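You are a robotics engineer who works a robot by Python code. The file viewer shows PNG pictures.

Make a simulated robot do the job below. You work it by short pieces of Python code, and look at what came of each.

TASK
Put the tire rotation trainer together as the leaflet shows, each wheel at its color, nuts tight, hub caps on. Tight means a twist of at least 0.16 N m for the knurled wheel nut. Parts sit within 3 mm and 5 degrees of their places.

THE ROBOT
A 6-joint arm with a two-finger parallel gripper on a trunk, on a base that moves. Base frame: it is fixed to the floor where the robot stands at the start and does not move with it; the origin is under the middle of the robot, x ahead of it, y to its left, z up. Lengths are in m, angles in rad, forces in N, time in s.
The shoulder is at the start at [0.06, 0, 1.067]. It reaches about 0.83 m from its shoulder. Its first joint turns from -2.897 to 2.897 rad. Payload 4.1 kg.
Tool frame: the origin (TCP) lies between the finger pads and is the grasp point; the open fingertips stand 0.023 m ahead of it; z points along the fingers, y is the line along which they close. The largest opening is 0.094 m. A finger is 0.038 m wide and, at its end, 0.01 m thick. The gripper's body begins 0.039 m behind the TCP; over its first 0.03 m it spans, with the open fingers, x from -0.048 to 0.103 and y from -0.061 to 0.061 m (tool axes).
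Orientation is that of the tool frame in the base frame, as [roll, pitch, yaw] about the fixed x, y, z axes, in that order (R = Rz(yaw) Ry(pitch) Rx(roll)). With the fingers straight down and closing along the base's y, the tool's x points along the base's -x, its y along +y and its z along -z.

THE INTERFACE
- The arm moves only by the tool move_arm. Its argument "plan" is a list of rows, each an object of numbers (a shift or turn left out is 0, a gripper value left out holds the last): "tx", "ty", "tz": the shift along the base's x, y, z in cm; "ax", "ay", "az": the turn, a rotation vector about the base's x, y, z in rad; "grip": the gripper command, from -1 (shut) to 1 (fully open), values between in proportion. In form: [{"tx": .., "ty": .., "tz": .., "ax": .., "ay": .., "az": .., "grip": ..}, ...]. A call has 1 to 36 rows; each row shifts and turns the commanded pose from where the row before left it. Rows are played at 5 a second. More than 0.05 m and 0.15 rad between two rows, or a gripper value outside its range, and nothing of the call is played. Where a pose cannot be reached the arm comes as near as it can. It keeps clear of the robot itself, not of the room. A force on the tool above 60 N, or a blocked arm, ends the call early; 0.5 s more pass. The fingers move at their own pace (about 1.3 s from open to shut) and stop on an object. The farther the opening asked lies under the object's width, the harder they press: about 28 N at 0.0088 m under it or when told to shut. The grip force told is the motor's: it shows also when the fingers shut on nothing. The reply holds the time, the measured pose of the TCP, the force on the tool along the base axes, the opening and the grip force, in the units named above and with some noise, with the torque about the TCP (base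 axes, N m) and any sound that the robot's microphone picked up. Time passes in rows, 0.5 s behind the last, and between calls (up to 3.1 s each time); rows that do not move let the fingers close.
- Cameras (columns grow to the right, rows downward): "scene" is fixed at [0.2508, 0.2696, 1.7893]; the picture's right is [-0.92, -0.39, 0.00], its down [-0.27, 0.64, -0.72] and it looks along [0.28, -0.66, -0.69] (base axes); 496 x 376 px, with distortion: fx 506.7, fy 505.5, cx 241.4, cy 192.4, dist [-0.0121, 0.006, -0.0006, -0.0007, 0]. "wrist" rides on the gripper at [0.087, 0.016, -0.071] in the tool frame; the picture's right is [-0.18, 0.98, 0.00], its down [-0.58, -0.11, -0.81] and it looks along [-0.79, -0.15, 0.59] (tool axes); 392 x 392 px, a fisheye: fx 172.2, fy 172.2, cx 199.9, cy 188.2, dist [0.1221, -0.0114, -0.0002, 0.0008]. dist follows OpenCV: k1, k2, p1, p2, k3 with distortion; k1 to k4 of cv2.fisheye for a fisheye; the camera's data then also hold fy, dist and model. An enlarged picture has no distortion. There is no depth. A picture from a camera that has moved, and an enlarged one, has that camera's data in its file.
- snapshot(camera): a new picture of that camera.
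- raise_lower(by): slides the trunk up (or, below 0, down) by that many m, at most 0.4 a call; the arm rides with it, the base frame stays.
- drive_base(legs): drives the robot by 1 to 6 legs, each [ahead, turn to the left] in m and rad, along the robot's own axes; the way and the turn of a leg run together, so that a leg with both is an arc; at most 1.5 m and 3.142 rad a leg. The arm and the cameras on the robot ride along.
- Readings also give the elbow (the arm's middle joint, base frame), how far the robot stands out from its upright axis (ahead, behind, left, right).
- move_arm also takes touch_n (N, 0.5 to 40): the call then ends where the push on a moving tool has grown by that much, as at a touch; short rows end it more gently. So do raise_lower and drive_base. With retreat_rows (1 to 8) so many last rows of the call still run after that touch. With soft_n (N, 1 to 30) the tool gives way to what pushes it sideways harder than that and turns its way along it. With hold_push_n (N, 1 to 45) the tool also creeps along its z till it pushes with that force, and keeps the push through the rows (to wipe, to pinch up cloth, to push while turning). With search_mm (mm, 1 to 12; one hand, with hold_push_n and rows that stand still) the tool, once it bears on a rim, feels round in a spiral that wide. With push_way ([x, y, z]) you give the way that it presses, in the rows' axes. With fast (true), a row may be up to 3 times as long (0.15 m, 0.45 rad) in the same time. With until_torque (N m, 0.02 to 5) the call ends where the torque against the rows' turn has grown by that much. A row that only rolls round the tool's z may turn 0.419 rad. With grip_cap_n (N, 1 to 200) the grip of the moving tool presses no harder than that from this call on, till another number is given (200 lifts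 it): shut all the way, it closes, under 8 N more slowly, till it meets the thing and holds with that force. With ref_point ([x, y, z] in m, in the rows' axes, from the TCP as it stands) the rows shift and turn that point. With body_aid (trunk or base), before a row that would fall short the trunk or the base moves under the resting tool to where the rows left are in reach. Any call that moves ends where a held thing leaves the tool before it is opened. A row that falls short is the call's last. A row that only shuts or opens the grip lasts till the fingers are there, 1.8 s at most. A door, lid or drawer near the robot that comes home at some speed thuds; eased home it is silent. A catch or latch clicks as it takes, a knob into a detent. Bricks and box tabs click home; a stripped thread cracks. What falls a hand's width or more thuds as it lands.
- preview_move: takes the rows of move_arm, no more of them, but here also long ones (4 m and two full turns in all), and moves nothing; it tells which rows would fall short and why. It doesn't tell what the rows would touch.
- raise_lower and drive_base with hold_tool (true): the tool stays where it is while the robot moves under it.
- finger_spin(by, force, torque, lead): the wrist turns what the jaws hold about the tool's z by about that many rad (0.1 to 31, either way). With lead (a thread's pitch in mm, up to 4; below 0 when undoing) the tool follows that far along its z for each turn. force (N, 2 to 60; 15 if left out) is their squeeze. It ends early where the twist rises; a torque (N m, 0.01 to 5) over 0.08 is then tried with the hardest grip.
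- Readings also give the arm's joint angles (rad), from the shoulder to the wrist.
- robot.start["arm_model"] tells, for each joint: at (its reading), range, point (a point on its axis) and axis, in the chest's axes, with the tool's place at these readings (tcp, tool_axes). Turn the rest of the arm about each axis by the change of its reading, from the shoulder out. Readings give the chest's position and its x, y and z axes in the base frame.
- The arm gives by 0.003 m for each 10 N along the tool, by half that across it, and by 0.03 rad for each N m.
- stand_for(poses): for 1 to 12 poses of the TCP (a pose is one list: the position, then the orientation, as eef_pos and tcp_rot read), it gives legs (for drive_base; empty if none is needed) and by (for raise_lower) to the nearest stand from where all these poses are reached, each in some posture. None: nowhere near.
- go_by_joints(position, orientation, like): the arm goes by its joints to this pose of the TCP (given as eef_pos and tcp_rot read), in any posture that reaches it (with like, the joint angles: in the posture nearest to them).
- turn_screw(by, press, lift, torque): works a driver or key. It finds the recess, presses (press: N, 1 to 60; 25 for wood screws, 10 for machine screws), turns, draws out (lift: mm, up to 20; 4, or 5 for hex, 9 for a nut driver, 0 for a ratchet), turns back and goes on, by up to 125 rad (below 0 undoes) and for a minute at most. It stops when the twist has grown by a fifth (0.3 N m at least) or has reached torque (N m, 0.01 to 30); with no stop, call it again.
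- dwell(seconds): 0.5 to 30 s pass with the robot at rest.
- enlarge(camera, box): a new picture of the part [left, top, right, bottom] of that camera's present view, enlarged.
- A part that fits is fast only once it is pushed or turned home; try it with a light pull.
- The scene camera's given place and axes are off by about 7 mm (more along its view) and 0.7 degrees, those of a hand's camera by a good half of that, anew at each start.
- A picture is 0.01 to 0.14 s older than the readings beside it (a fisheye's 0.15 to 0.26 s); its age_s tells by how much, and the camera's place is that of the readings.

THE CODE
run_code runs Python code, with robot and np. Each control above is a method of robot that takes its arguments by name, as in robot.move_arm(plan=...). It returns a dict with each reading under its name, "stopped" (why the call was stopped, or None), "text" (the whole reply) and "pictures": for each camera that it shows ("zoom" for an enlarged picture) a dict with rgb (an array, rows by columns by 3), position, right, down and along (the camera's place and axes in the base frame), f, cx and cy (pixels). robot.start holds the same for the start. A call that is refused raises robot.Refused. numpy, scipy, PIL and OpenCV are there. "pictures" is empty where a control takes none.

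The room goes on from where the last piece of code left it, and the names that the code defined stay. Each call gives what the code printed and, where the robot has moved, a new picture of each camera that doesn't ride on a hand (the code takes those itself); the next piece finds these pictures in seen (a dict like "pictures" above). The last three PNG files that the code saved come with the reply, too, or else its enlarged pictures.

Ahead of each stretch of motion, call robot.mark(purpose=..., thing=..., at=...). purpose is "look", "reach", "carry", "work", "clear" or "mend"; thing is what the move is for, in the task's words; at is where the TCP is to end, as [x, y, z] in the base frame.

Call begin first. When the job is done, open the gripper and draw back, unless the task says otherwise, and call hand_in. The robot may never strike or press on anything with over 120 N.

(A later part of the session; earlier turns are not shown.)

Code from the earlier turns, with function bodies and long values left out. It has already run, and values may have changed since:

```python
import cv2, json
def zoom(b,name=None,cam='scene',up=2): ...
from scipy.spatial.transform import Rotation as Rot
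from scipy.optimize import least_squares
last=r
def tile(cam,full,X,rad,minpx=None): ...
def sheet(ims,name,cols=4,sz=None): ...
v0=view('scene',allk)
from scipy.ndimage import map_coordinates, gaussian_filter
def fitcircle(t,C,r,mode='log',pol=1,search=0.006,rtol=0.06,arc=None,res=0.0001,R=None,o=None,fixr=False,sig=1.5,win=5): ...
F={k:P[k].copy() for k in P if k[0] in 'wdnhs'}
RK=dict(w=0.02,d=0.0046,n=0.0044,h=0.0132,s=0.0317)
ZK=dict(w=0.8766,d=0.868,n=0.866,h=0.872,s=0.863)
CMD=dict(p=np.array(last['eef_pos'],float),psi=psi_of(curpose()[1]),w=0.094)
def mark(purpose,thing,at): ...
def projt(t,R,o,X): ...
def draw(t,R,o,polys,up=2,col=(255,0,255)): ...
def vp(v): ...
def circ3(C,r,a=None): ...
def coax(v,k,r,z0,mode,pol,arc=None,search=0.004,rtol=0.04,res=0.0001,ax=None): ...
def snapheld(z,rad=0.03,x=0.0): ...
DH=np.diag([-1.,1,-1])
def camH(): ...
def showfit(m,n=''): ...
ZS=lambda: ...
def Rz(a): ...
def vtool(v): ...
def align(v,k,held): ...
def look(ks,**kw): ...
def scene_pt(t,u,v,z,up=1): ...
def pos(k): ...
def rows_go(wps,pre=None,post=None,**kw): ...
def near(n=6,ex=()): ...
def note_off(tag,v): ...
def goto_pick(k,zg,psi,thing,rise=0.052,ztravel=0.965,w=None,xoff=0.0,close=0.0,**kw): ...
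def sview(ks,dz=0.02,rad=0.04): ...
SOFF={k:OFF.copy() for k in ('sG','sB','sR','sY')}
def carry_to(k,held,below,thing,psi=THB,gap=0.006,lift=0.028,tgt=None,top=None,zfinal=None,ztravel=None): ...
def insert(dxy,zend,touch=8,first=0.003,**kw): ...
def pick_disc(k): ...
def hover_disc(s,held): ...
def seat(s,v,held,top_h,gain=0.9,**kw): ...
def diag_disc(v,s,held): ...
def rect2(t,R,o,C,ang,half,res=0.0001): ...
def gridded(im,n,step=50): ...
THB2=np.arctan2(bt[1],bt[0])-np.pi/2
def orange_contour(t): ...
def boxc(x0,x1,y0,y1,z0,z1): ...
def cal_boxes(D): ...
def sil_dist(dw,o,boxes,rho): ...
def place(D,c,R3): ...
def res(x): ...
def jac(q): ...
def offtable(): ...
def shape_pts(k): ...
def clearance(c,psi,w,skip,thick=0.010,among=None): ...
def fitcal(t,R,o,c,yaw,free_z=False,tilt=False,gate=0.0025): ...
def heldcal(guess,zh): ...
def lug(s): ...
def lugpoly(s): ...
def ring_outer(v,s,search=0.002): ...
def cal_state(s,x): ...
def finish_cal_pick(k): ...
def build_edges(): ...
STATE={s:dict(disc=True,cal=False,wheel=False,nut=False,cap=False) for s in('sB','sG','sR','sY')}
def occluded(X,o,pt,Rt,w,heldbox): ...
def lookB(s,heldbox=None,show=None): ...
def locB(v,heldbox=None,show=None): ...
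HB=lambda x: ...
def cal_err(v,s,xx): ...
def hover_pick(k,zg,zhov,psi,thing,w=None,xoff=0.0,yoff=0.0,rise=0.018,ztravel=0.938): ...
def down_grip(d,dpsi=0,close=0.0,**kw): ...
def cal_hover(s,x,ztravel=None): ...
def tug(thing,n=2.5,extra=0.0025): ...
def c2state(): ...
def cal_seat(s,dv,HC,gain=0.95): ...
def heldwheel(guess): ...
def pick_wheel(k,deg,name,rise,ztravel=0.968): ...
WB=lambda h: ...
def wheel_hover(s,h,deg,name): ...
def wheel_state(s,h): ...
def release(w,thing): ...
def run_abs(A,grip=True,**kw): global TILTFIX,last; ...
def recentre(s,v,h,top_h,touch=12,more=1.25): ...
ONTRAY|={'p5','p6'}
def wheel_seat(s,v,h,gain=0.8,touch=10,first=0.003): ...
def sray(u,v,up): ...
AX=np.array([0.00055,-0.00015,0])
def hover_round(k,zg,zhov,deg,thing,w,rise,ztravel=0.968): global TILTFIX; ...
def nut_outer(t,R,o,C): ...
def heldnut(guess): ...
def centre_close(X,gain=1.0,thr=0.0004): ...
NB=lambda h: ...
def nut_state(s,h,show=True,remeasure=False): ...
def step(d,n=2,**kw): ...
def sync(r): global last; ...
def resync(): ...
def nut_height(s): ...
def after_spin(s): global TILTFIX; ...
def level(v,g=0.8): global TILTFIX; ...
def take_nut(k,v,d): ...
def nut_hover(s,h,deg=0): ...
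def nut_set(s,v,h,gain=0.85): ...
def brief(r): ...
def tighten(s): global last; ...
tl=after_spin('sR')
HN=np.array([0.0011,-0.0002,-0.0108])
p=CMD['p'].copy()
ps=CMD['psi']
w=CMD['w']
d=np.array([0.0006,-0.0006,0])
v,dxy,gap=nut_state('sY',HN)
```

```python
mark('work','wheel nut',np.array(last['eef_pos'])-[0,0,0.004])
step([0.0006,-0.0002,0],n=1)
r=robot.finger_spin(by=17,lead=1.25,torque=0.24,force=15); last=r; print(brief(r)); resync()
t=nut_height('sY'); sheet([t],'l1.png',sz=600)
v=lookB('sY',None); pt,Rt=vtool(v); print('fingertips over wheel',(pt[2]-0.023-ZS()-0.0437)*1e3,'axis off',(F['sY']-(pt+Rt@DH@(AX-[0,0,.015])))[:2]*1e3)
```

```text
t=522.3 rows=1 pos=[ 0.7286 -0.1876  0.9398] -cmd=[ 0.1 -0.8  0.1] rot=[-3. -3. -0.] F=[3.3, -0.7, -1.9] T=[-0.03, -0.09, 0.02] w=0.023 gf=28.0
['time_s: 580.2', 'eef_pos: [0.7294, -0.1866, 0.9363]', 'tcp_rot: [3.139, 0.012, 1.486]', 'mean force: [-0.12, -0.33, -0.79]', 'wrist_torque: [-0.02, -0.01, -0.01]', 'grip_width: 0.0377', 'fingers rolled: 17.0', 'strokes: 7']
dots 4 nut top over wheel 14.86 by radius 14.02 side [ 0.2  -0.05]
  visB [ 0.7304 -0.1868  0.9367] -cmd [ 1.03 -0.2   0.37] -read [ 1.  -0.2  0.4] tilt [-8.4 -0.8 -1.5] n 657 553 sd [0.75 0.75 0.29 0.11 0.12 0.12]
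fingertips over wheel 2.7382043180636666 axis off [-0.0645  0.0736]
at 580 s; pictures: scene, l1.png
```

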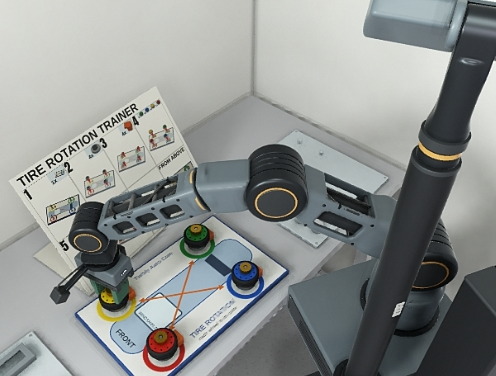

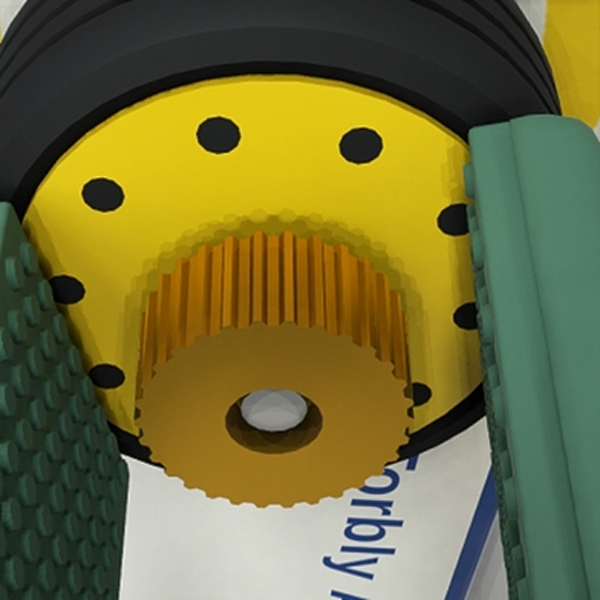

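```python
step([0,0,0.002],n=1)
r=robot.finger_spin(by=14,lead=1.25,torque=0.24,force=15); last=r; print(brief(r)); resync()
t=nut_height('sY'); sheet([t],'l1.png',sz=600)
v=lookB('sY',None); pt,Rt=vtool(v); print('fingertips over wheel',(pt[2]-0.023-ZS()-0.0437)*1e3)
```

```text
t=580.8 rows=1 pos=[ 0.7299 -0.1867  0.9385] -cmd=[ 0.5 -0.1  0.2] rot=[-12.  -2.   0.] F=[0.3, -0.3, 0.8] T=[0.0, 0.04, -0.01] w=0.0377 gf=0.0
['time_s: 615.6', 'eef_pos: [0.7299, -0.1868, 0.9378]', 'tcp_rot: [-3.138, 0.003, 2.96]', 'mean force: [-0.09, -0.01, 0.19]', 'wrist_torque: [0.01, 0.01, -0.03]', 'grip_width: 0.0374', 'fingers rolled: 4.625', 'strokes: 4', 'stopped: the twist at the wrist rose to the torque asked for']
dots 4 nut top over wheel 14.54 by radius 14.54 side [-0.2  -0.49]
  visB [ 0.7304 -0.1869  0.9376] -cmd [ 0.46 -0.13 -0.2 ] -read [ 0.5 -0.1 -0.2] tilt [-6.8 -2.2 -1.3] n 540 421 sd [0.55 0.9  0.25 0.14 0.09 0.12]
fingertips over wheel 3.6713402370246033
at 616 s; pictures: scene, l1.png
```

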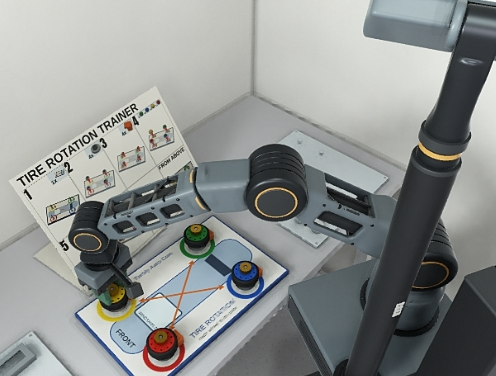

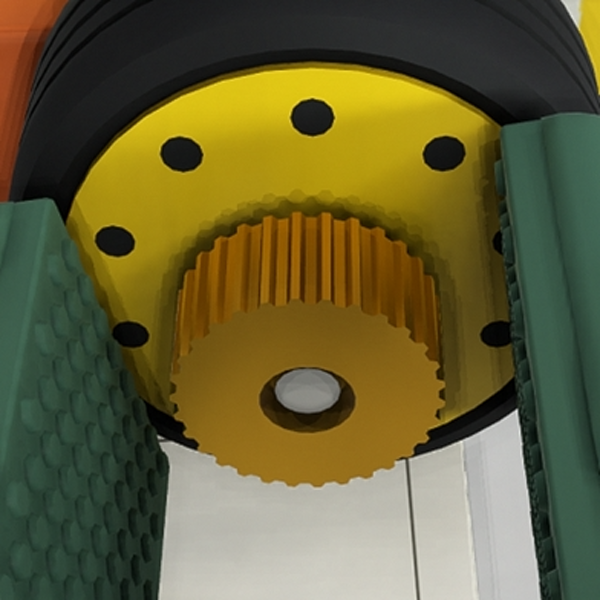

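```python
STATE['sY']['nut']=True
tl=after_spin('sY'); TILTFIX=-0.8*tl; OFF=np.array([0.0,-0.0005,0.0005])
def heldcap(guess):
    t,full=snapheld(-guess[2]+0.006,0.024,x=-guess[0]); R,o=camH()
    m=fitcircle(t,guess,RK['h'],'gray',0,search=0.004,rtol=0.025,R=R,o=o,win=3); m['Xr']=o+R@m['d']*RK['h']/m['ang']; showfit(m,'cap'); return m,t
def pick_cap(k,rise):
    goto_pick(k,ZK['h']+0.011,THB2,'hub cap',rise=rise,ztravel=0.975,w=0.047 if abs(CMD['w']-0.047)>0.002 else None); ONTRAY.discard(k)
    zh=ZK['h']-last['eef_pos'][2]; print('z by reading',zh)
    m,t=heldcap(np.array([0,0,zh])); m,t=heldcap(m['Xr']); assert 0.028<last['grip_width']<0.034
    return m,t
m,t=pick_cap('h4',0.018)
sheet([t,m['vis']],'l1.png',cols=2,sz=500)
sv=sview(['sY','sR','sB','sG'],dz=0.045,rad=0.036); R,o=vp(v0)
for s_ in sv['tiles']:
    z=coax(sv,s_,RK['n'],ZS()+0.0576,'max',1,search=0.002); print(s_,'nut top over board',round((z[0]-ZS())*1e3,2),z[1:])
sheet(list(sv['tiles'].values()),'l2.png',cols=2)
```

```text
visB [ 0.7304 -0.1869  0.9376] -cmd [ 0.47 -0.13 -0.2 ] -read [ 0.5 -0.1 -0.2] tilt [-6.8 -2.2 -1.3] n 543 419 sd [0.55 0.9  0.26 0.14 0.09 0.12]
t=620.5 rows=19 pos=[ 0.4042 -0.57    0.8869] -cmd=[-2.1 -0.3 -0.3] rot=[ 1. -0.  3.] F=[0.0, -0.3, -0.9] T=[-0.02, 0.01, 0.0] w=0.0295 gf=28.3
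z by reading -0.010171427258650945
cap X [  2.16  -0.08 -10.17] r 12.94 by radius [  2.36  -0.12 -10.35] inl 0.6833333333333333
cap X [  2.27  -0.13 -10.35] r 12.93 by radius [  2.5   -0.18 -10.56] inl 0.6916666666666667
sY nut top over board 57.12 (np.float64(4.34), array([-0.1, -0.1]), 1.0)
sR nut top over board 57.07 (np.float64(4.34), array([-0.17, -0.14]), 1.0)
sB nut top over board 57.46 (np.float64(4.33), array([-0.25, -0.1 ]), 1.0)
sG nut top over board 57.45 (np.float64(4.35), array([-0.07, -0.04]), 1.0)
at 621 s; pictures: scene, l1.png, l2.png
```

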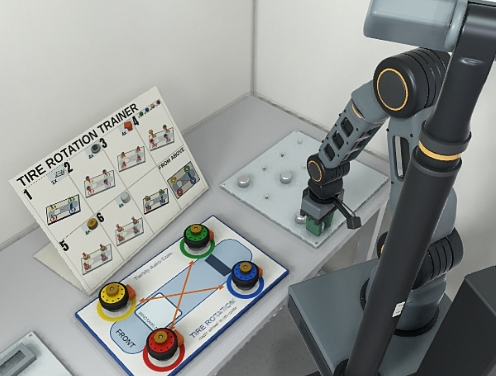

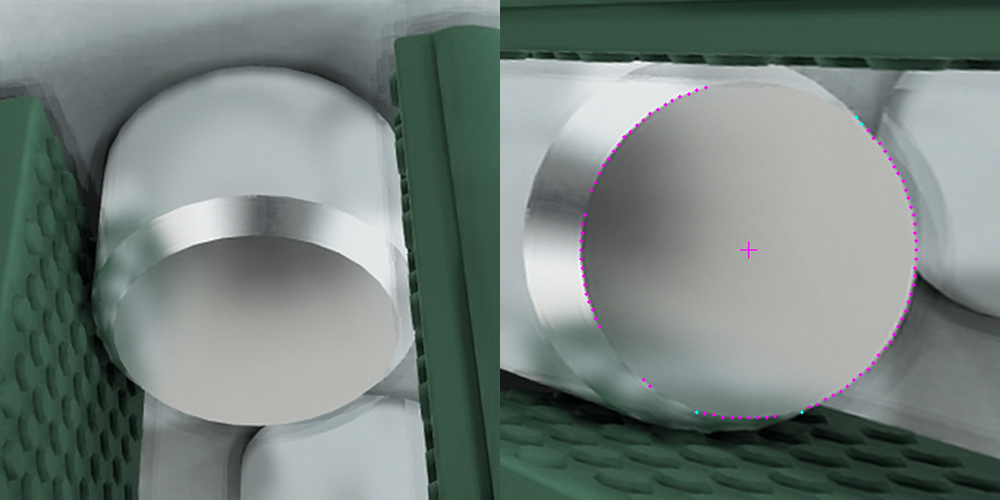

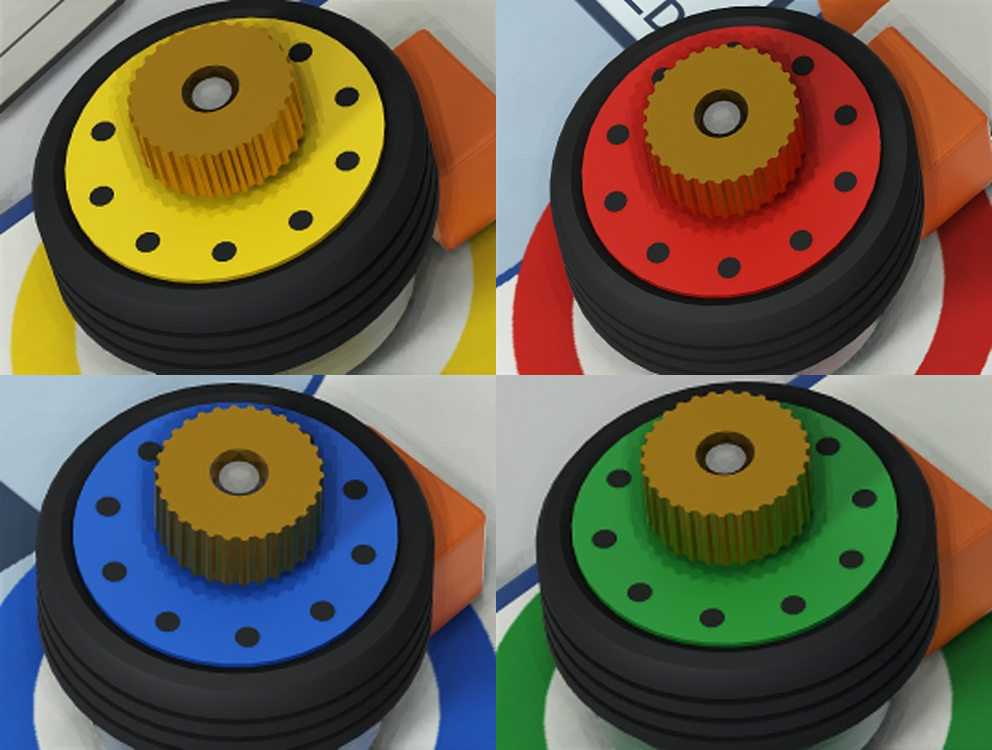

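```python
HH=np.array([0.00235,-0.00015,-0.0104]); CH=0.0194; NT=0.0574
CB=lambda h:(h[0],0.016,h[2]-CH,h[2])
def cap_state(s,h,remeasure=True):
    v=lookB(s,CB(h)); pt,Rt=vtool(v)
    if remeasure:
        try: m,t=heldcap(h)
        except Exception as e: print('cap fit failed',e)
    dxy=align(v,s,h-[0,0,0.015])[0]; gap=pt[2]+h[2]-CH-ZS()-NT
    print('to axis',dxy*1e3,'rim over nut top',round(gap*1e3,2),'rim over wheel',round((gap+NT-0.0437)*1e3,2))
    t=tile('wrist',v['full'],F[s]+[0,0,0.06],0.028); R,o=vp(v); c=F[s]; w=pt+Rt@DH@h
    im=draw(t,R,o,[circ3(c+[0,0,.0437],.0126),circ3(w-[0,0,CH],.0153)]); sheet([im],'l1.png')
    return v,dxy,gap
def cap_hover(s,h):
    below=-h[2]+CH
    carry_to(s,h,below,'hub cap',psi=THB2,top=ZS()+NT,zfinal=ZS()+0.0437+below,gap=0.006,ztravel=ZS()+0.064+0.02+below)
    return cap_state(s,h)
SOFF['sB']=np.array([-0.0008,-0.001,0.0003])
v,dxy,gap=cap_hover('sB',HH)
```

```text
t=623.2 rows=11 pos=[ 0.5003 -0.3453  0.9625] -cmd=[-0.9 -0.7  2.4] rot=[ 1. -0.  3.] F=[-1.0, 0.9, 0.6] T=[-0.01, -0.01, -0.04] w=0.0295 gf=28.2
  visB [ 0.5018 -0.3448  0.9625] -cmd [ 0.63 -0.15  2.39] -read [1.5 0.5 0. ] tilt [0.5 0.3 2.1] n 539 332 sd [0.88 0.77 0.3  0.12 0.17 0.17]
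cap X [  2.43  -0.15 -10.4 ] r 12.96 by radius [  2.48  -0.16 -10.45] inl 0.55
to axis [-1.4223 -0.8635] rim over nut top 8.09 rim over wheel 21.79
at 623 s; pictures: scene, l1.png
```

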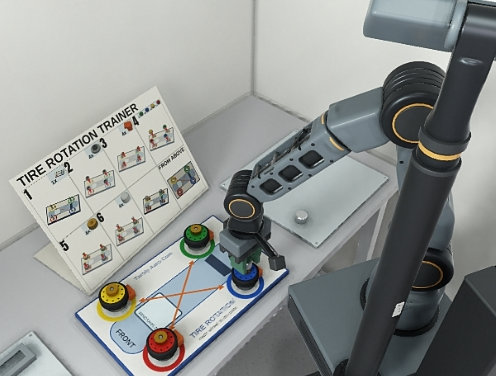

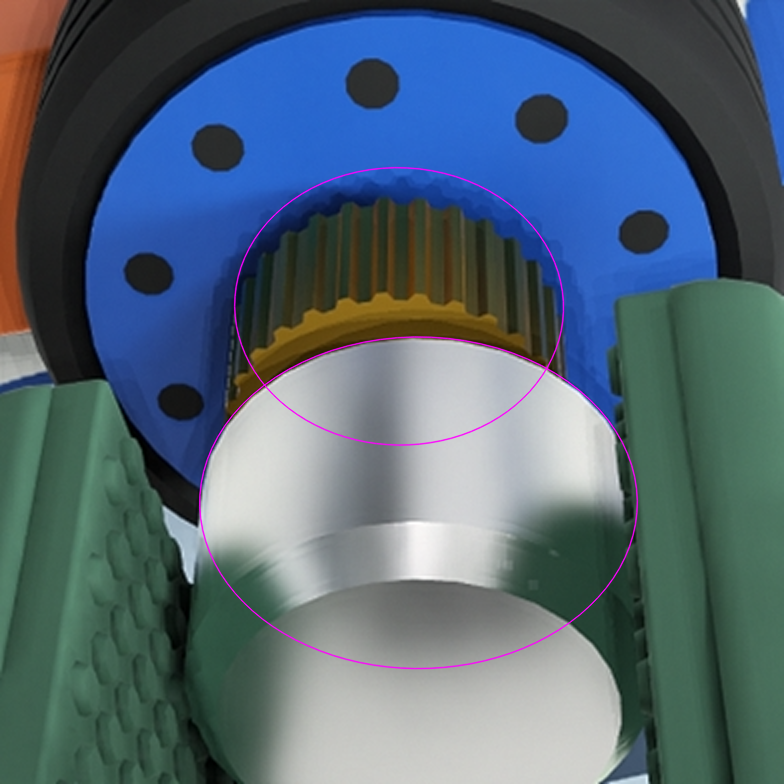

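```python
def cap_push(s,v,h,gain=0.85,touch=10):
    pt,Rt=vtool(v); dxy=align(v,s,h-[0,0,0.015])[0]; gap=pt[2]+h[2]-CH-ZS()-NT
    p=CMD['p'].copy(); ps=CMD['psi']; w=CMD['w']; d=np.r_[dxy*gain,0]; tot=gap+0.0137+0.004
    r=run_abs(np.array([np.r_[p+d+[0,0,-z],ps,w] for z in np.r_[min(0.0015,gap*0.3),np.linspace(0.005,tot,4)]]),touch_n=touch)
    return (r,)+cap_state(s,h)
step([*(dxy*0.8),-0.0055])
v,dxy,gap=cap_state('sB',HH,remeasure=False)
if np.linalg.norm(dxy)<0.0012 and gap>0.0005:
    r,v,dxy,gap=cap_push('sB',v,HH)
```

```text
t=624.0 rows=2 pos=[ 0.4989 -0.3454  0.9549] -cmd=[-1.2 -0.1  0.3] rot=[ 1. -0.  3.] F=[-0.6, 0.1, -0.1] T=[0.0, -0.02, -0.03] w=0.0295 gf=27.5
  visB [ 0.4998 -0.3453  0.9562] -cmd [-0.24  0.03  1.59] -read [0.9 0.1 1.3] tilt [ 0.9 -0.2  2. ] n 559 363 sd [0.42 0.7  0.3  0.09 0.09 0.17]
to axis [ 0.5712 -0.3701] rim over nut top 1.79 rim over wheel 15.49
t=625.6 rows=5 pos=[ 0.4989 -0.3455  0.9418] -cmd=[-1.6  0.1  0. ] rot=[ 1. -0.  3.] F=[-0.3, 0.3, -0.8] T=[-0.04, -0.01, 0.02] w=0.0295 gf=27.9
    ['heard: snap', 'stopped in row 5: the force on the tool changed by as much as was asked; the commanded pos']
  visB [ 0.5002 -0.3457  0.9419] -cmd [-0.36 -0.04  0.11] -read [ 1.3 -0.2  0.1] tilt [ 0.7 -0.5  0.1] n 502 398 sd [1.01 1.01 0.46 0.13 0.17 0.2 ]
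cap X [  2.44  -0.14 -10.4 ] r 12.96 by radius [  2.47  -0.15 -10.43] inl 0.5166666666666667
to axis [0.199  0.0296] rim over nut top -12.52 rim over wheel 1.18
at 626 s; pictures: scene, l1.png
```

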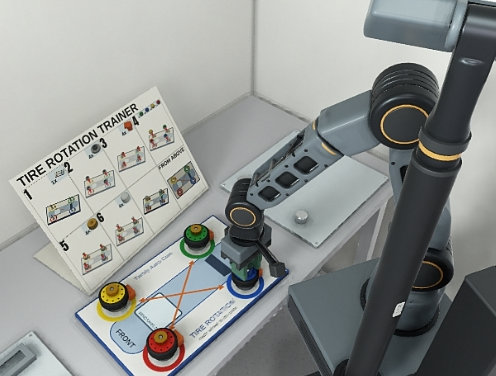

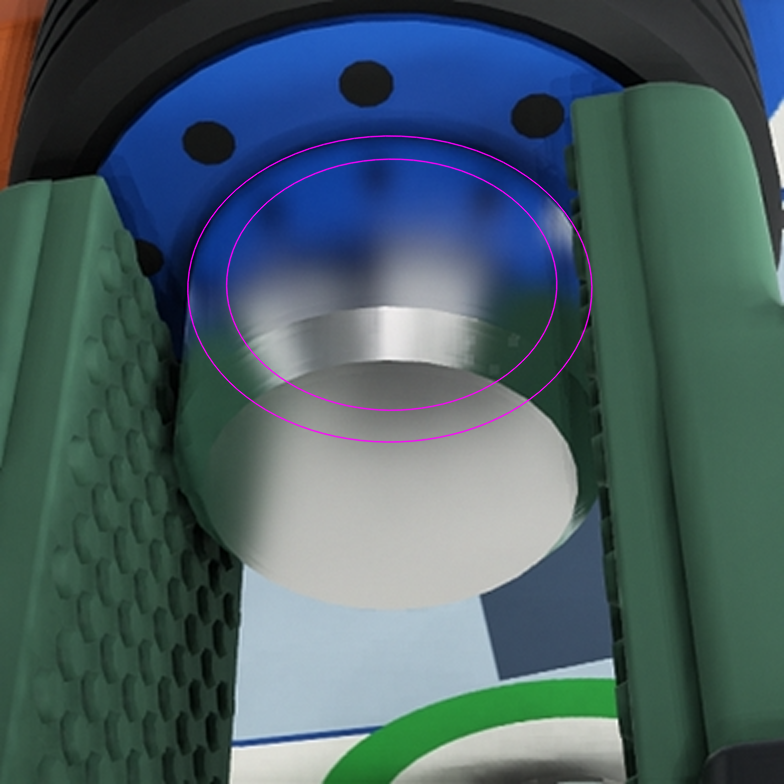

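```python
ok=tug('hub cap'); STATE['sB']['cap']=ok
if ok:
    OFF=np.array([-0.0005,-0.0002,0.0005])
    release(0.047,'hub cap')
    m,t=pick_cap('h3',0.02); HH=m['Xr'].copy()
    SOFF['sG']=np.array([-0.0002,0.0,0.0005])
    v,dxy,gap=cap_hover('sG',HH)
```

```text
t=626.5 rows=3 pos=[ 0.5    -0.3462  0.9427] -cmd=[-0.5 -0.6  0. ] rot=[-0. -2.  3.] F=[0.2, 0.6, 3.0] T=[0.0, -0.02, 0.01] w=0.0295 gf=28.2
    ['heard: pop', 'stopped in row 2: the force on the tool changed by as much as was asked; the commanded pos']
holds False rise 0.9
at 627 s; pictures: scene
```

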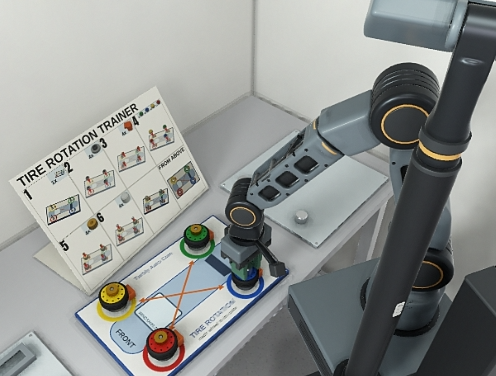

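```python
mark('mend','hub cap',[*last['eef_pos'][:2],0.9419])
p=CMD['p'].copy(); ps=CMD['psi']; w=CMD['w']
run_abs(np.array([np.r_[p+[0,0,z],ps,w] for z in (0.005,0.011,0.0135)]))
v,dxy,gap=cap_state('sB',HH,remeasure=False)
r,v,dxy,gap=cap_push('sB',v,HH,touch=12)
```

```text
t=627.4 rows=3 pos=[ 0.5009 -0.3431  0.9558] -cmd=[ 0.4  2.5 -0.4] rot=[ 1. -0.  3.] F=[-0.2, 0.2, -0.1] T=[0.01, 0.01, 0.02] w=0.0295 gf=27.8
  visB [ 0.5004 -0.3448  0.9546] -cmd [-0.16  0.86 -1.58] -read [-0.5 -1.7 -1.2] tilt [ 0.2 -0.6  1.8] n 519 322 sd [0.93 0.86 0.33 0.13 0.17 0.17]
to axis [-0.0092 -0.8596] rim over nut top 0.18 rim over wheel 13.88
t=629.2 rows=5 pos=[ 0.5002 -0.3457  0.9419] -cmd=[-0.3  0.7  0. ] rot=[-0.  1.  3.] F=[-2.0, -1.4, 0.2] T=[-0.04, 0.04, 0.02] w=0.0295 gf=28.6
    ['heard: snap', 'stopped in row 5: the force on the tool changed by as much as was asked; the commanded pos']
  visB [ 0.5002 -0.3455  0.9419] -cmd [-0.28  0.83  0.02] -read [0.  0.2 0. ] tilt [-1.4  1.2  1.3] n 481 294 sd [1.03 0.96 0.41 0.13 0.17 0.19]
cap X [  2.44  -0.15 -10.4 ] r 12.96 by radius [  2.48  -0.16 -10.44] inl 0.5166666666666667
to axis [ 0.1705 -0.0651] rim over nut top -12.51 rim over wheel 1.19
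at 629 s; pictures: scene, l1.png
```

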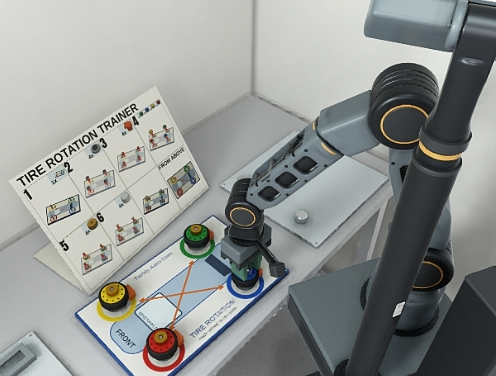

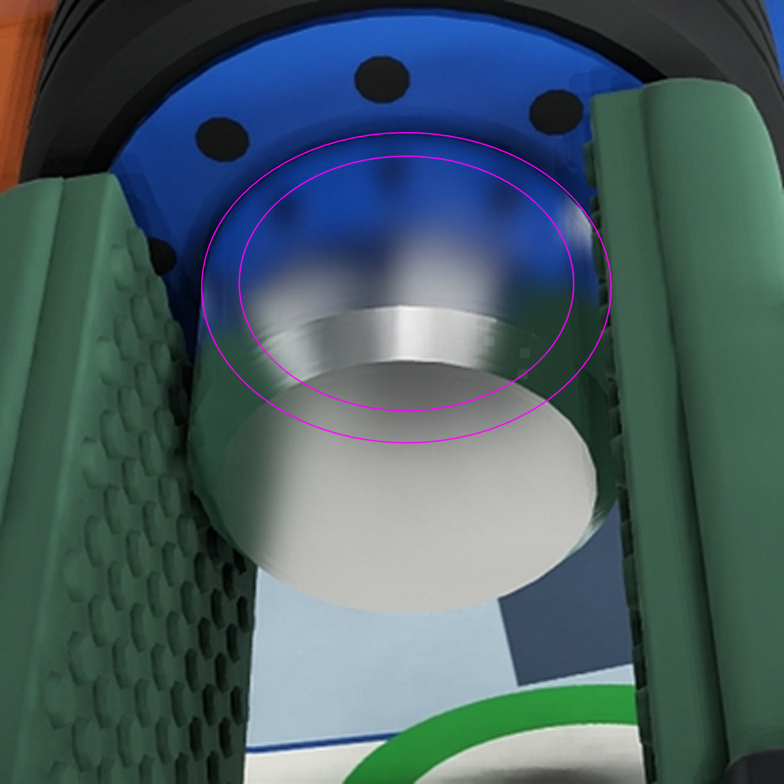

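```python
def tug_cap(s,h):
    mark('work','hub cap',last['eef_pos']); p=CMD['p'].copy()
    r=run_abs(np.array([[*(p+[0,0,0.00015*(i+1)]),CMD['psi'],CMD['w']] for i in range(5)]),touch_n=1.2)
    v=lookB(s,CB(h)); pt,Rt=vtool(v); rim=(pt[2]+h[2]-CH-ZS()-0.0437)*1e3
    ok='pop' not in r['text']; print('holds',ok,'rim over wheel',round(rim,2)); return ok
ok=tug_cap('sB',HH); STATE['sB']['cap']=ok
t,_=snapheld(0.016,0.028); sheet([t],'l1.png',sz=400)
```

```text
t=630.2 rows=5 pos=[ 0.5002 -0.3457  0.9419] -cmd=[-0.3  0.7  0. ] rot=[ 1. -0.  3.] F=[-1.3, -1.1, 0.2] T=[-0.01, 0.01, 0.01] w=0.0295 gf=27.8
    ['stopped in row 2: the force on the tool changed by as much as was asked; the commanded pos']
  visB [ 0.5002 -0.3455  0.942 ] -cmd [-0.32  0.86  0.06] -read [0.  0.2 0.1] tilt [-1.4  0.3  1.4] n 484 301 sd [1.   0.98 0.39 0.13 0.17 0.19]
holds True rim over wheel 1.23
at 630 s; pictures: scene, l1.png
```

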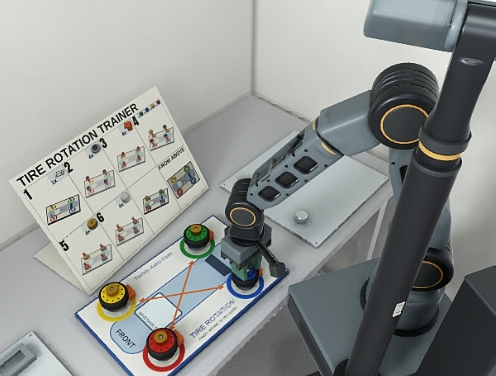

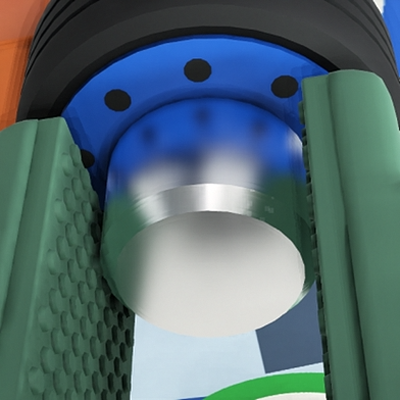

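```python
OFF=np.array([-0.0005,0.0002,0.0003])
r=release(0.047,'hub cap'); assert 'pop' not in r['text']
m,t=pick_cap('h3',0.02); HH=m['Xr'].copy(); print(brief(last)[-1])
SOFF['sG']=np.array([-0.0002,0.0003,0.0005])
v,dxy,gap=cap_hover('sG',HH)
```

```text
t=631.2 grip pos=[0.5003, -0.3456, 0.9418] F=[-0.1, 0.3, -0.2] T=[0.0, 0.02, -0.04] w=0.0475 gf=0.1 stop=None []
t=635.0 rows=12 pos=[ 0.4545 -0.5842  0.8885] -cmd=[0.7 0.8 1.1] rot=[-1.  0.  3.] F=[0.7, 0.2, -0.4] T=[-0.01, -0.01, 0.0] w=0.0291 gf=27.8
z by reading -0.01177142725865088
cap X [ -0.95  -0.17 -11.77] r 12.99 by radius [ -1.11  -0.14 -11.62] inl 0.7416666666666667
cap X [ -1.17  -0.16 -11.62] r 12.94 by radius [ -1.    -0.19 -11.78] inl 0.7666666666666667
joints allow a turn about the tool's z of: [3.142, -2.793]
t=637.7 rows=11 pos=[ 0.6506 -0.4012  0.9621] -cmd=[1.3 1.5 0.8] rot=[-1.  0.  3.] F=[-0.5, 0.3, -0.5] T=[0.03, -0.01, 0.03] w=0.0291 gf=28.1
  visB [ 0.6509 -0.4018  0.9624] -cmd [1.56 0.9  1.06] -read [ 0.3 -0.6  0.3] tilt [-0.1  1.2  1.5] n 324 241 sd [0.95 1.13 0.3  0.18 0.17 0.15]
cap X [ -0.95  -0.18 -11.78] r 12.97 by radius [ -0.99  -0.17 -11.74] inl 0.6166666666666667
to axis [-1.7315 -0.5944] rim over nut top 6.56 rim over wheel 20.26
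at 638 s; pictures: scene, l1.png
```

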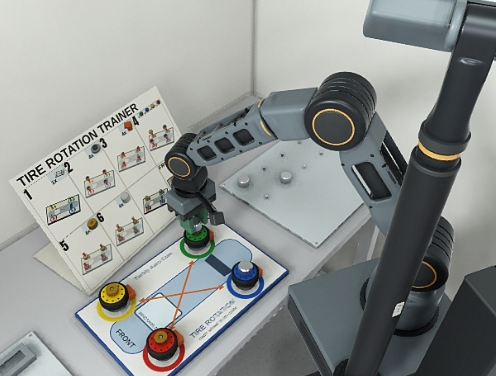

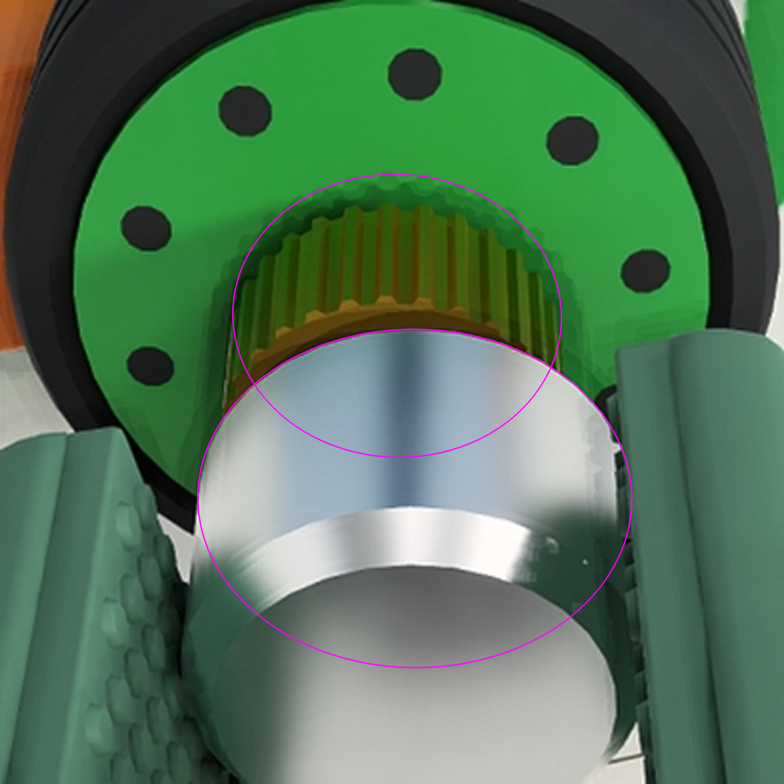

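```python
def cap_fit(s,v,dxy,gap,h):
    if np.linalg.norm(dxy)>0.0011:
        step([*(dxy*0.68),-(gap-0.0025)]); v,dxy,gap=cap_state(s,h,remeasure=False)
    if np.linalg.norm(dxy)>0.0016 or gap<0.0003: return False,v,dxy,gap
    r,v,dxy,gap=cap_push(s,v,h,touch=12)
    if 'snap' in r['text'] and gap<-0.012 and last['ft_force'][2]<2.5:
        STATE[s]['cap']=tug_cap(s,h); return STATE[s]['cap'],v,dxy,gap
    return False,v,dxy,gap
ok,v,dxy,gap=cap_fit('sG',v,dxy,gap,HH)
```

```text
t=638.5 rows=2 pos=[ 0.6485 -0.4015  0.9585] -cmd=[0.3 1.6 1.2] rot=[-1.  0.  3.] F=[0.4, 0.2, -0.1] T=[0.04, 0.0, 0.02] w=0.0291 gf=28.5
  visB [ 0.6495 -0.4021  0.9588] -cmd [1.38 1.01 1.53] -read [ 1.  -0.6  0.3] tilt [-0.7  1.2  1.1] n 373 243 sd [0.95 1.12 0.3  0.18 0.17 0.15]
to axis [-0.3713 -0.2912] rim over nut top 2.98 rim over wheel 16.68
t=640.2 rows=5 pos=[ 0.6481 -0.4026  0.9453] -cmd=[0.2 0.8 0. ] rot=[ 1. -0.  3.] F=[2.9, 1.3, 1.7] T=[0.03, 0.0, 0.0] w=0.0291 gf=27.4
    ['stopped in row 5: the force on the tool changed by as much as was asked; the commanded pos']
  visB [ 0.6485 -0.4023  0.9447] -cmd [ 0.67  1.05 -0.63] -read [ 0.4  0.3 -0.6] tilt [ 0.4 -1.   1.5] n 332 243 sd [0.97 1.14 0.33 0.17 0.16 0.15]
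cap X [ -2.45  -0.35 -11.78] r 13.23 by radius [ -4.12  -0.02 -10.17] inl 0.375
to axis [ 0.6002 -0.1054] rim over nut top -11.14 rim over wheel 2.56
at 640 s; pictures: scene, l1.png
```

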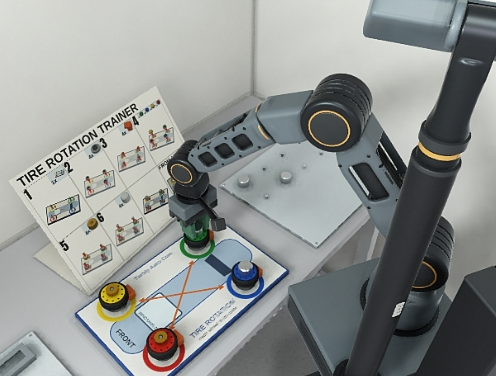

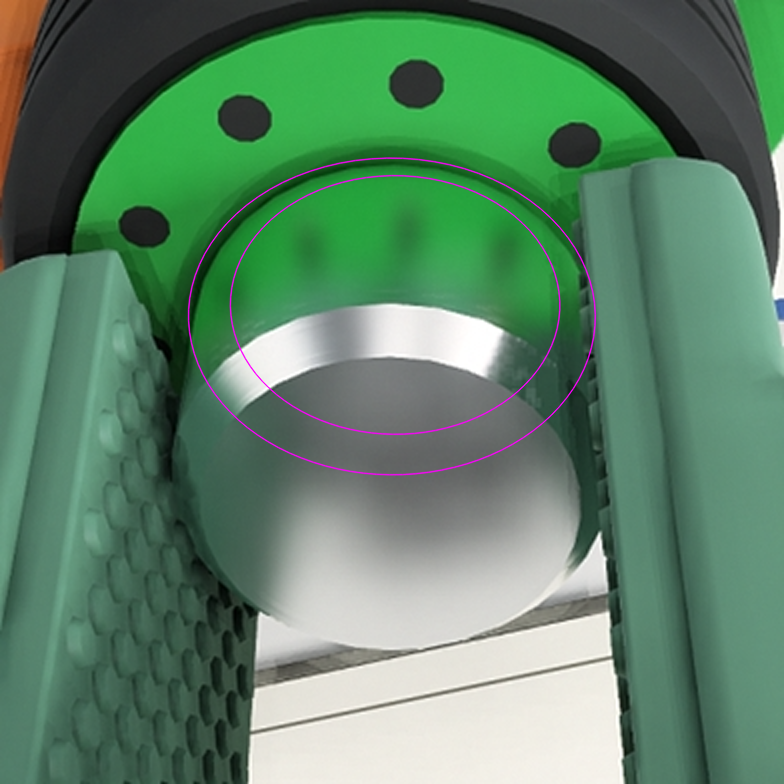

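```python
t,full=snapheld(0.018,0.024); R,o=camH()
def cap_overlay(t,c,tilt):
    Rr=Rot.from_rotvec([0,tilt,0]).as_matrix(); a=np.linspace(0,2*np.pi,120); u=np.c_[np.cos(a),np.sin(a),0*a]
    return draw(t,R,o,[c+(u*r_+[0,0,z])@Rr.T for r_,z in((RK['h'],0),(0.0153,-0.0022),(0.0153,-CH))])
ms=[fitcircle(t,HH,RK['h'],'gray',0,search=0.003,rtol=0,fixr=True,arc=(a,0.8),R=R,o=o,win=3) for a in (np.pi,0)]
for m in ms: print(m['X']*1e3,m['inl'])
m=fitcircle(t,HH-[0,0,CH],0.0153,'gray',0,search=0.002,rtol=0,fixr=True,arc=(np.pi,0.8),R=R,o=o,win=3); print('rim',m['X']*1e3,m['inl'])
sheet([cap_overlay(t,HH,0),cv2.resize(t['rgb'],None,fx=2,fy=2,interpolation=cv2.INTER_CUBIC)],'l1.png',cols=2)
S=zoom([180,218,220,256],'l2.png')
```

```text
[ -2.6291   0.1938 -11.7786] 0.66
[  0.3217  -0.3554 -11.7786] 0.75
rim [ -2.136    0.1767 -31.1786] 0.78
at 640 s; pictures: l1.png, l2.png
```

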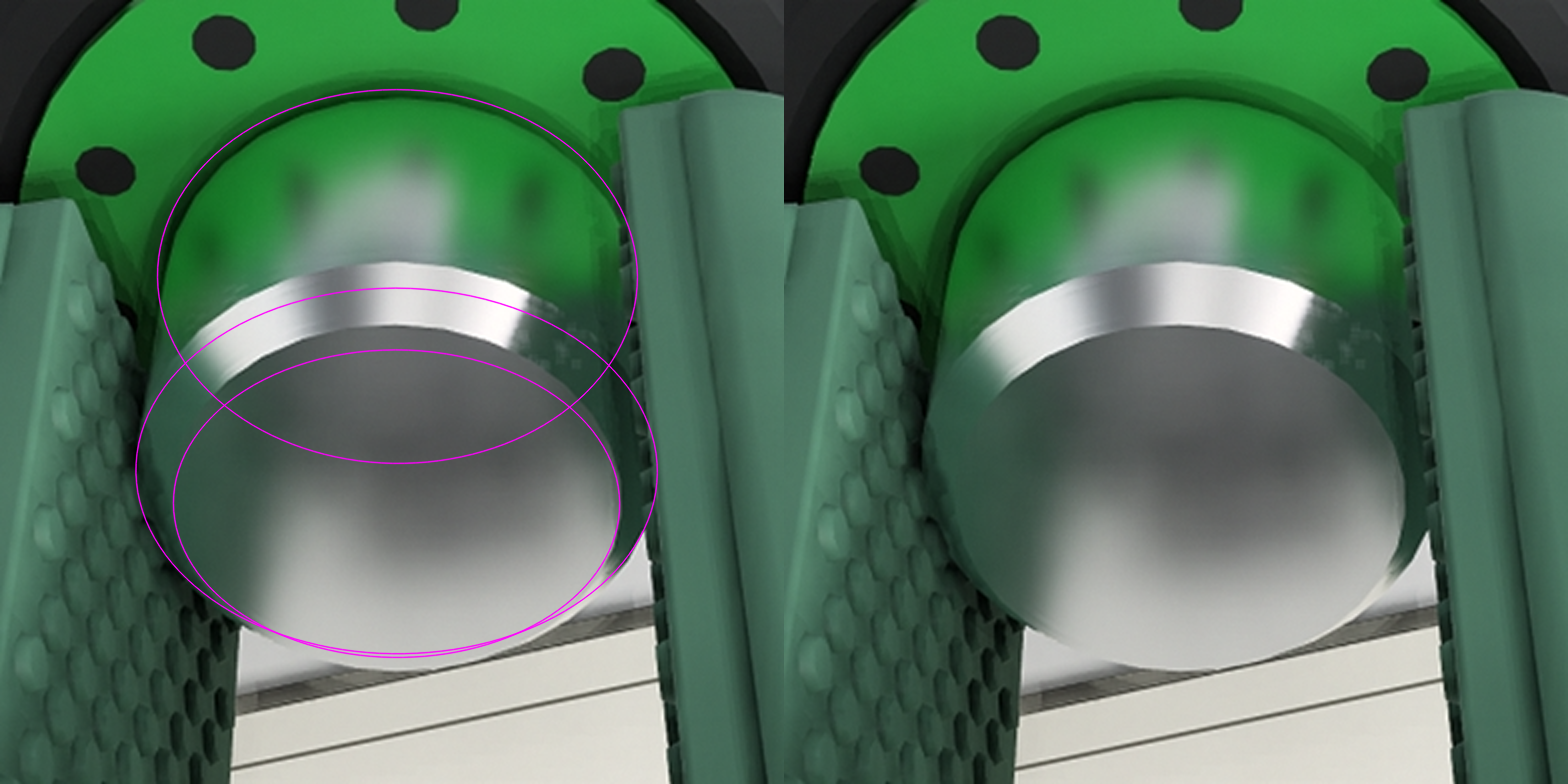

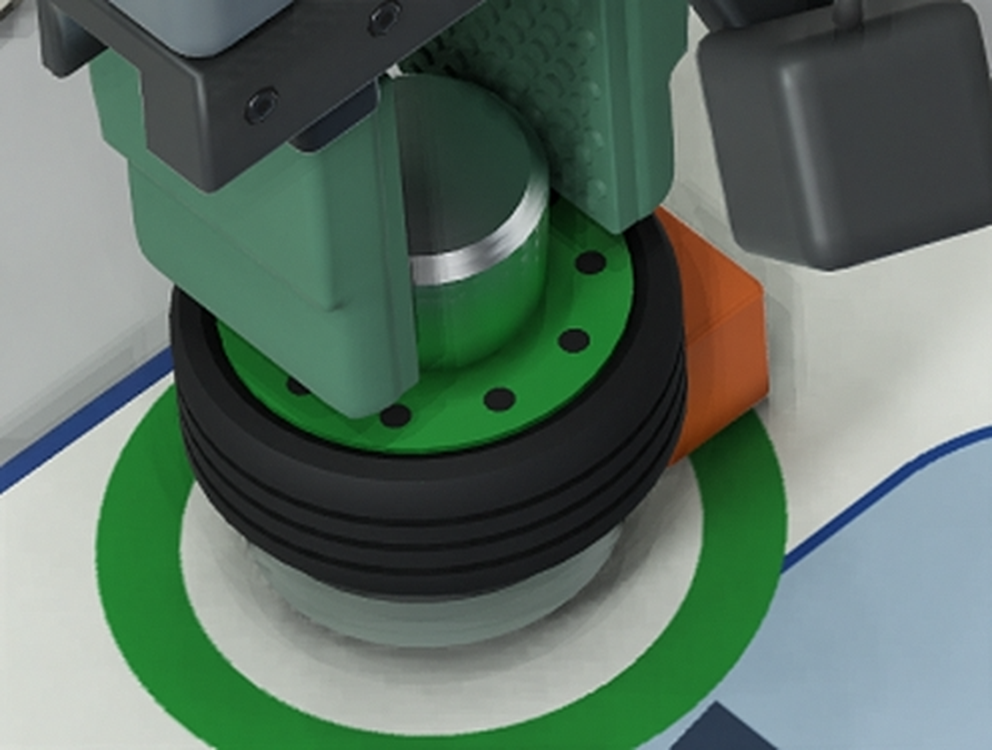

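```python
mark('mend','hub cap',[*last['eef_pos'][:2],0.9435])
p=CMD['p'].copy(); ps=CMD['psi']; w=CMD['w']; dd=np.array([0.0004,0.0001,0])
run_abs(np.array([np.r_[p+dd+[0,0,z],ps,w] for z in (0.004,0.011,0.0165)]))
def cap_pose(c0,th0,show='l1.png'):
    t,full=snapheld(0.018,0.024); R,o=camH(); I=gaussian_filter(t['rgb'].astype(np.float32),(0.7,0.7,0))
    x=np.r_[c0,th0]; specs=[(RK['h'],0,np.linspace(0,2*np.pi,160)),(0.0153,-CH,np.pi+np.linspace(-1,1,60))]
    def pts(x,r_,z,a,dr=0):
        Rr=Rot.from_rotvec([0,x[3],0]).as_matrix(); return x[:3]+(np.c_[np.cos(a),np.sin(a),0*a]*(r_+dr)+[0,0,z])@Rr.T
    for win in (0.0012,0.0005,0.0003):
        M=[]
        for r_,z,a in specs:
            d=np.linspace(-win,win,25); uv=np.stack([projt(t,R,o,pts(x,r_,z,a,q)) for q in d],1)
            pr=np.stack([map_coordinates(I[...,ch],[uv[...,1],uv[...,0]],order=1) for ch in range(3)],-1); g=np.linalg.norm(np.gradient(pr,axis=1),axis=-1)
            j=g.argmax(1); ok=(j>1)&(j<23)&(g.max(1)*25*0.0003/win>12); U=uv[np.arange(len(a)),j][ok]
            dc=np.c_[(U[:,0]-t['cx'])/t['f'],(U[:,1]-t['cy'])/t['f'],np.ones(len(U))]@R.T; M.append((r_,z,dc))
        def res(x):
            Rr=Rot.from_rotvec([0,x[3],0]).as_matrix(); ol=(o-x[:3])@Rr; out=[]
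            for r_,z,dc in M:
                dl=dc@Rr; q=ol+dl*((z-ol[2])/dl[:,2])[:,None]; out.append(np.hypot(q[:,0],q[:,1])-r_)
            return np.concatenate(out)
        s=least_squares(res,x,loss='cauchy',f_scale=0.00008,x_scale=[1e-3,1e-3,1e-3,0.03]); x=s.x
    print('cap top',(x[:3]*1e3).round(2),'pitch deg',round(np.degrees(x[3]),2),'inl',int((np.abs(s.fun)<0.00012).sum()),len(s.fun))
    sheet([draw(t,R,o,[pts(x,r_,z,a) for r_,z,a in specs])],show); return x
xc=cap_pose(np.array([-0.0014,-0.00015,-0.0115]),-0.11)
```

```text
t=641.3 rows=3 pos=[ 0.6481 -0.4017  0.9624] -cmd=[-0.2  1.6  0.6] rot=[-1.  0.  3.] F=[1.0, 0.1, -0.4] T=[-0.02, -0.01, 0.05] w=0.0291 gf=28.2
cap top [ -1.79  -0.13 -11.45] pitch deg -6.62 inl 194 201
at 641 s; pictures: scene, l1.png
```

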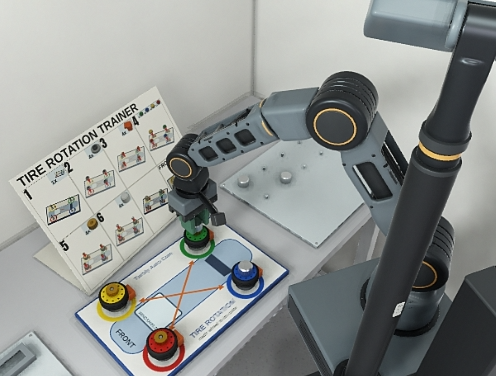

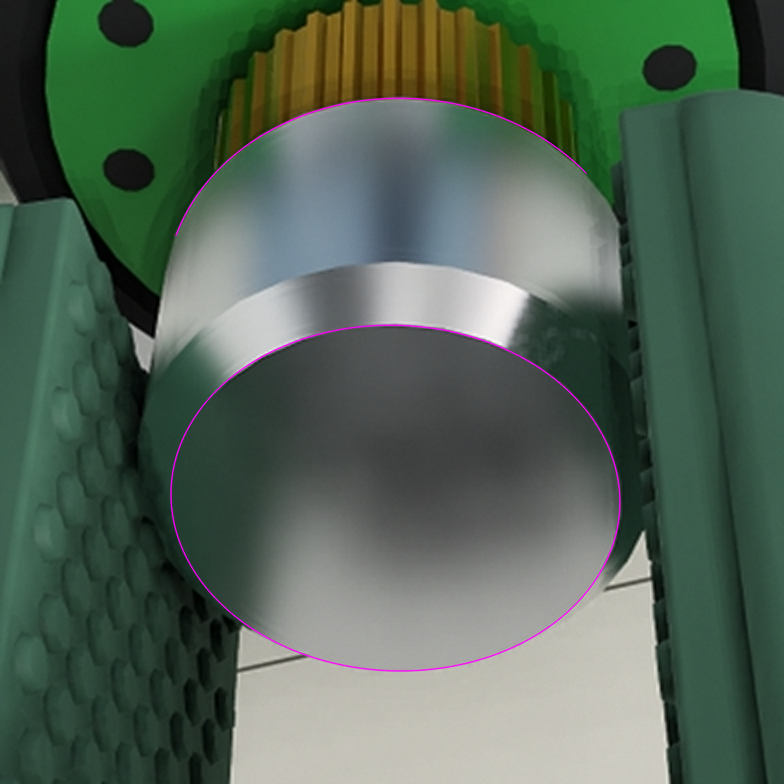

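```python
def cap_world(s,xc,show=True):
    v=lookB(s,(xc[0]+0.001,0.0175,xc[2]-CH-0.002,xc[2]+0.002)); pt,Rt=vtool(v); Rc=Rt@DH@Rot.from_rotvec([0,xc[3],0]).as_matrix()
    top=pt+Rt@DH@xc[:3]; rim=top-Rc[:,2]*CH; tl=np.cross([0,0,1],Rc[:,2])[:2]
    dxy=(F[s]-rim)[:2]; gap=rim[2]-ZS()-NT
    print('rim to axis',dxy*1e3,'rim over nut',round(gap*1e3,2),'over wheel',round((gap+NT-0.0437)*1e3,2),'cap tilt mrad',tl*1e3); return v,pt,rim,tl,dxy,gap
v,pt,rim,tl,dxy,gap=cap_world('sG',xc)
Q=Rot.from_rotvec(np.r_[-tl,0]).as_matrix(); rim2=pt+Q@(rim-pt); d=np.r_[(F['sG']-rim2)[:2],-(rim2[2]-ZS()-NT-0.0035)]; print(d*1e3)
HANDTILT=-tl.copy(); TILTFIX=-tl
step(d,n=1); 
run_abs(np.array([np.r_[CMD['p'],CMD['psi'],CMD['w']]]))
v,pt,rim,tl,dxy,gap=cap_world('sG',xc)
S=zoom([180,210,220,250],'l2.png')
```

```text
visB [ 0.6477 -0.4014  0.962 ] -cmd [-0.54  1.85  0.19] -read [-0.4  0.3 -0.4] tilt [-0.1  0.6  1. ] n 377 264 sd [0.96 1.12 0.3  0.18 0.18 0.16]
rim to axis [ 0.0744 -0.5413] rim over nut 6.63 over wheel 20.33 cap tilt mrad [ -41.0627 -107.1662]
[ 3.3623 -1.8011 -3.2857]
t=641.9 rows=1 pos=[ 0.6502 -0.4029  0.9578] -cmd=[-1.4  2.2 -0.7] rot=[ 42. 106.   3.] F=[0.6, 0.0, 0.5] T=[-0.01, -0.01, 0.04] w=0.0291 gf=28.1
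t=642.1 rows=1 pos=[ 0.6504 -0.403   0.9575] -cmd=[-1.2  2.1 -1. ] rot=[ 39. 105.   3.] F=[-0.5, -0.5, 0.4] T=[0.01, 0.01, -0.01] w=0.0291 gf=27.8
    ['mean force: [-0.27, 0.01, -0.21]']
  visB [ 0.6509 -0.4045  0.9581] -cmd [-0.73  0.64 -0.38] -read [ 0.5 -1.5  0.6] tilt [ 42.1 105.2   0.2] n 399 265 sd [0.97 1.13 0.27 0.19 0.18 0.15]
rim to axis [0.1123 1.1797] rim over nut 2.92 over wheel 16.62 cap tilt mrad [ 0.9422 -2.7502]
at 642 s; pictures: scene, l2.png
```

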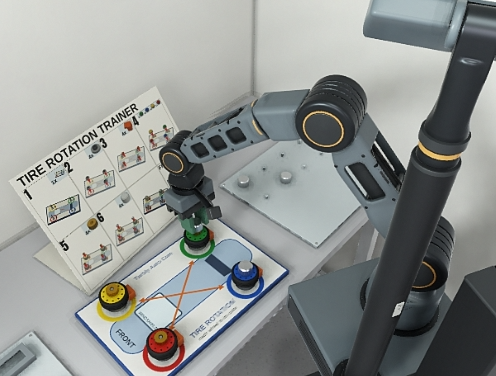

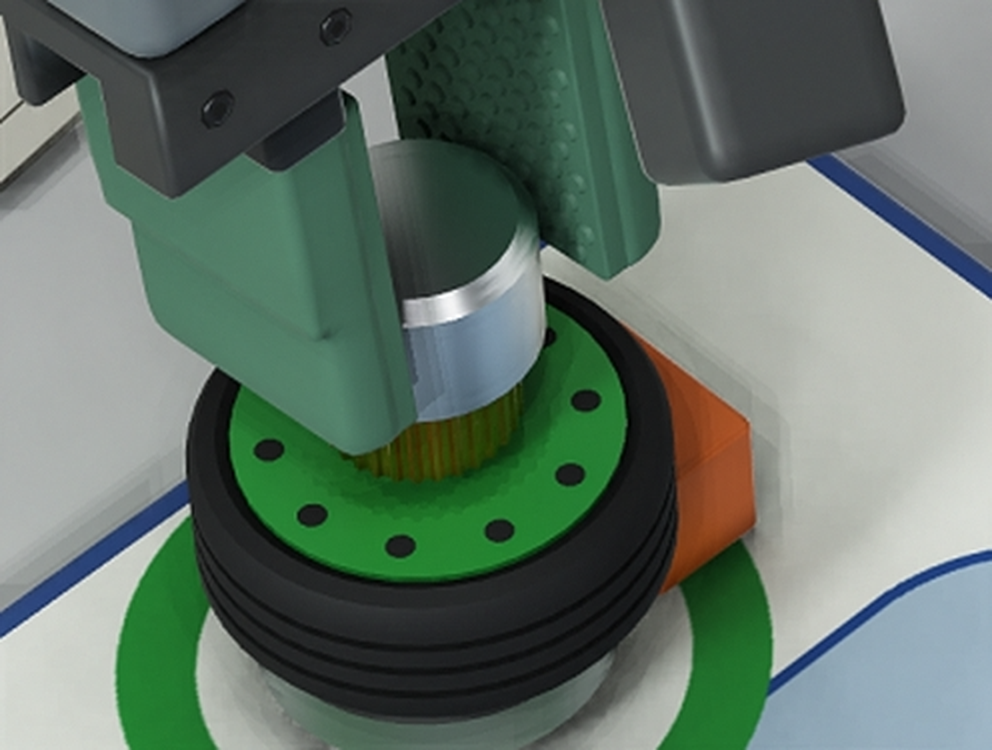

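```python
p=CMD['p'].copy(); ps=CMD['psi']; w=CMD['w']; d=np.r_[dxy*0.8,0]; tot=gap+0.0125+0.004
r=run_abs(np.array([np.r_[p+d+[0,0,-z],ps,w] for z in (0.0005,0.002,0.004,0.008,0.012,0.015,0.017,tot)]),touch_n=6)
xc=cap_pose(xc[:3],xc[3])
v,pt,rim,tl,dxy,gap=cap_world('sG',xc)
```

```text
t=643.6 rows=8 pos=[ 0.6513 -0.4022  0.9562] -cmd=[-0.4  1.9  0. ] rot=[ 39. 105.   3.] F=[0.0, 0.0, -0.3] T=[0.03, -0.02, -0.01] w=0.029 gf=28.2
    ['stopped in row 5: the force on the tool changed by as much as was asked; the commanded pos']
cap top [ -1.51  -0.21 -11.59] pitch deg -5.3 inl 186 195
  visB [ 0.6521 -0.4035  0.9556] -cmd [ 0.41  0.68 -0.61] -read [ 0.8 -1.3 -0.6] tilt [ 41.7 104.3   0.8] n 369 260 sd [0.98 1.13 0.27 0.19 0.18 0.15]
rim to axis [-0.9448  0.2146] rim over nut 0.21 over wheel 13.91 cap tilt mrad [ 8.7603 17.8661]
at 644 s; pictures: scene, l1.png
```

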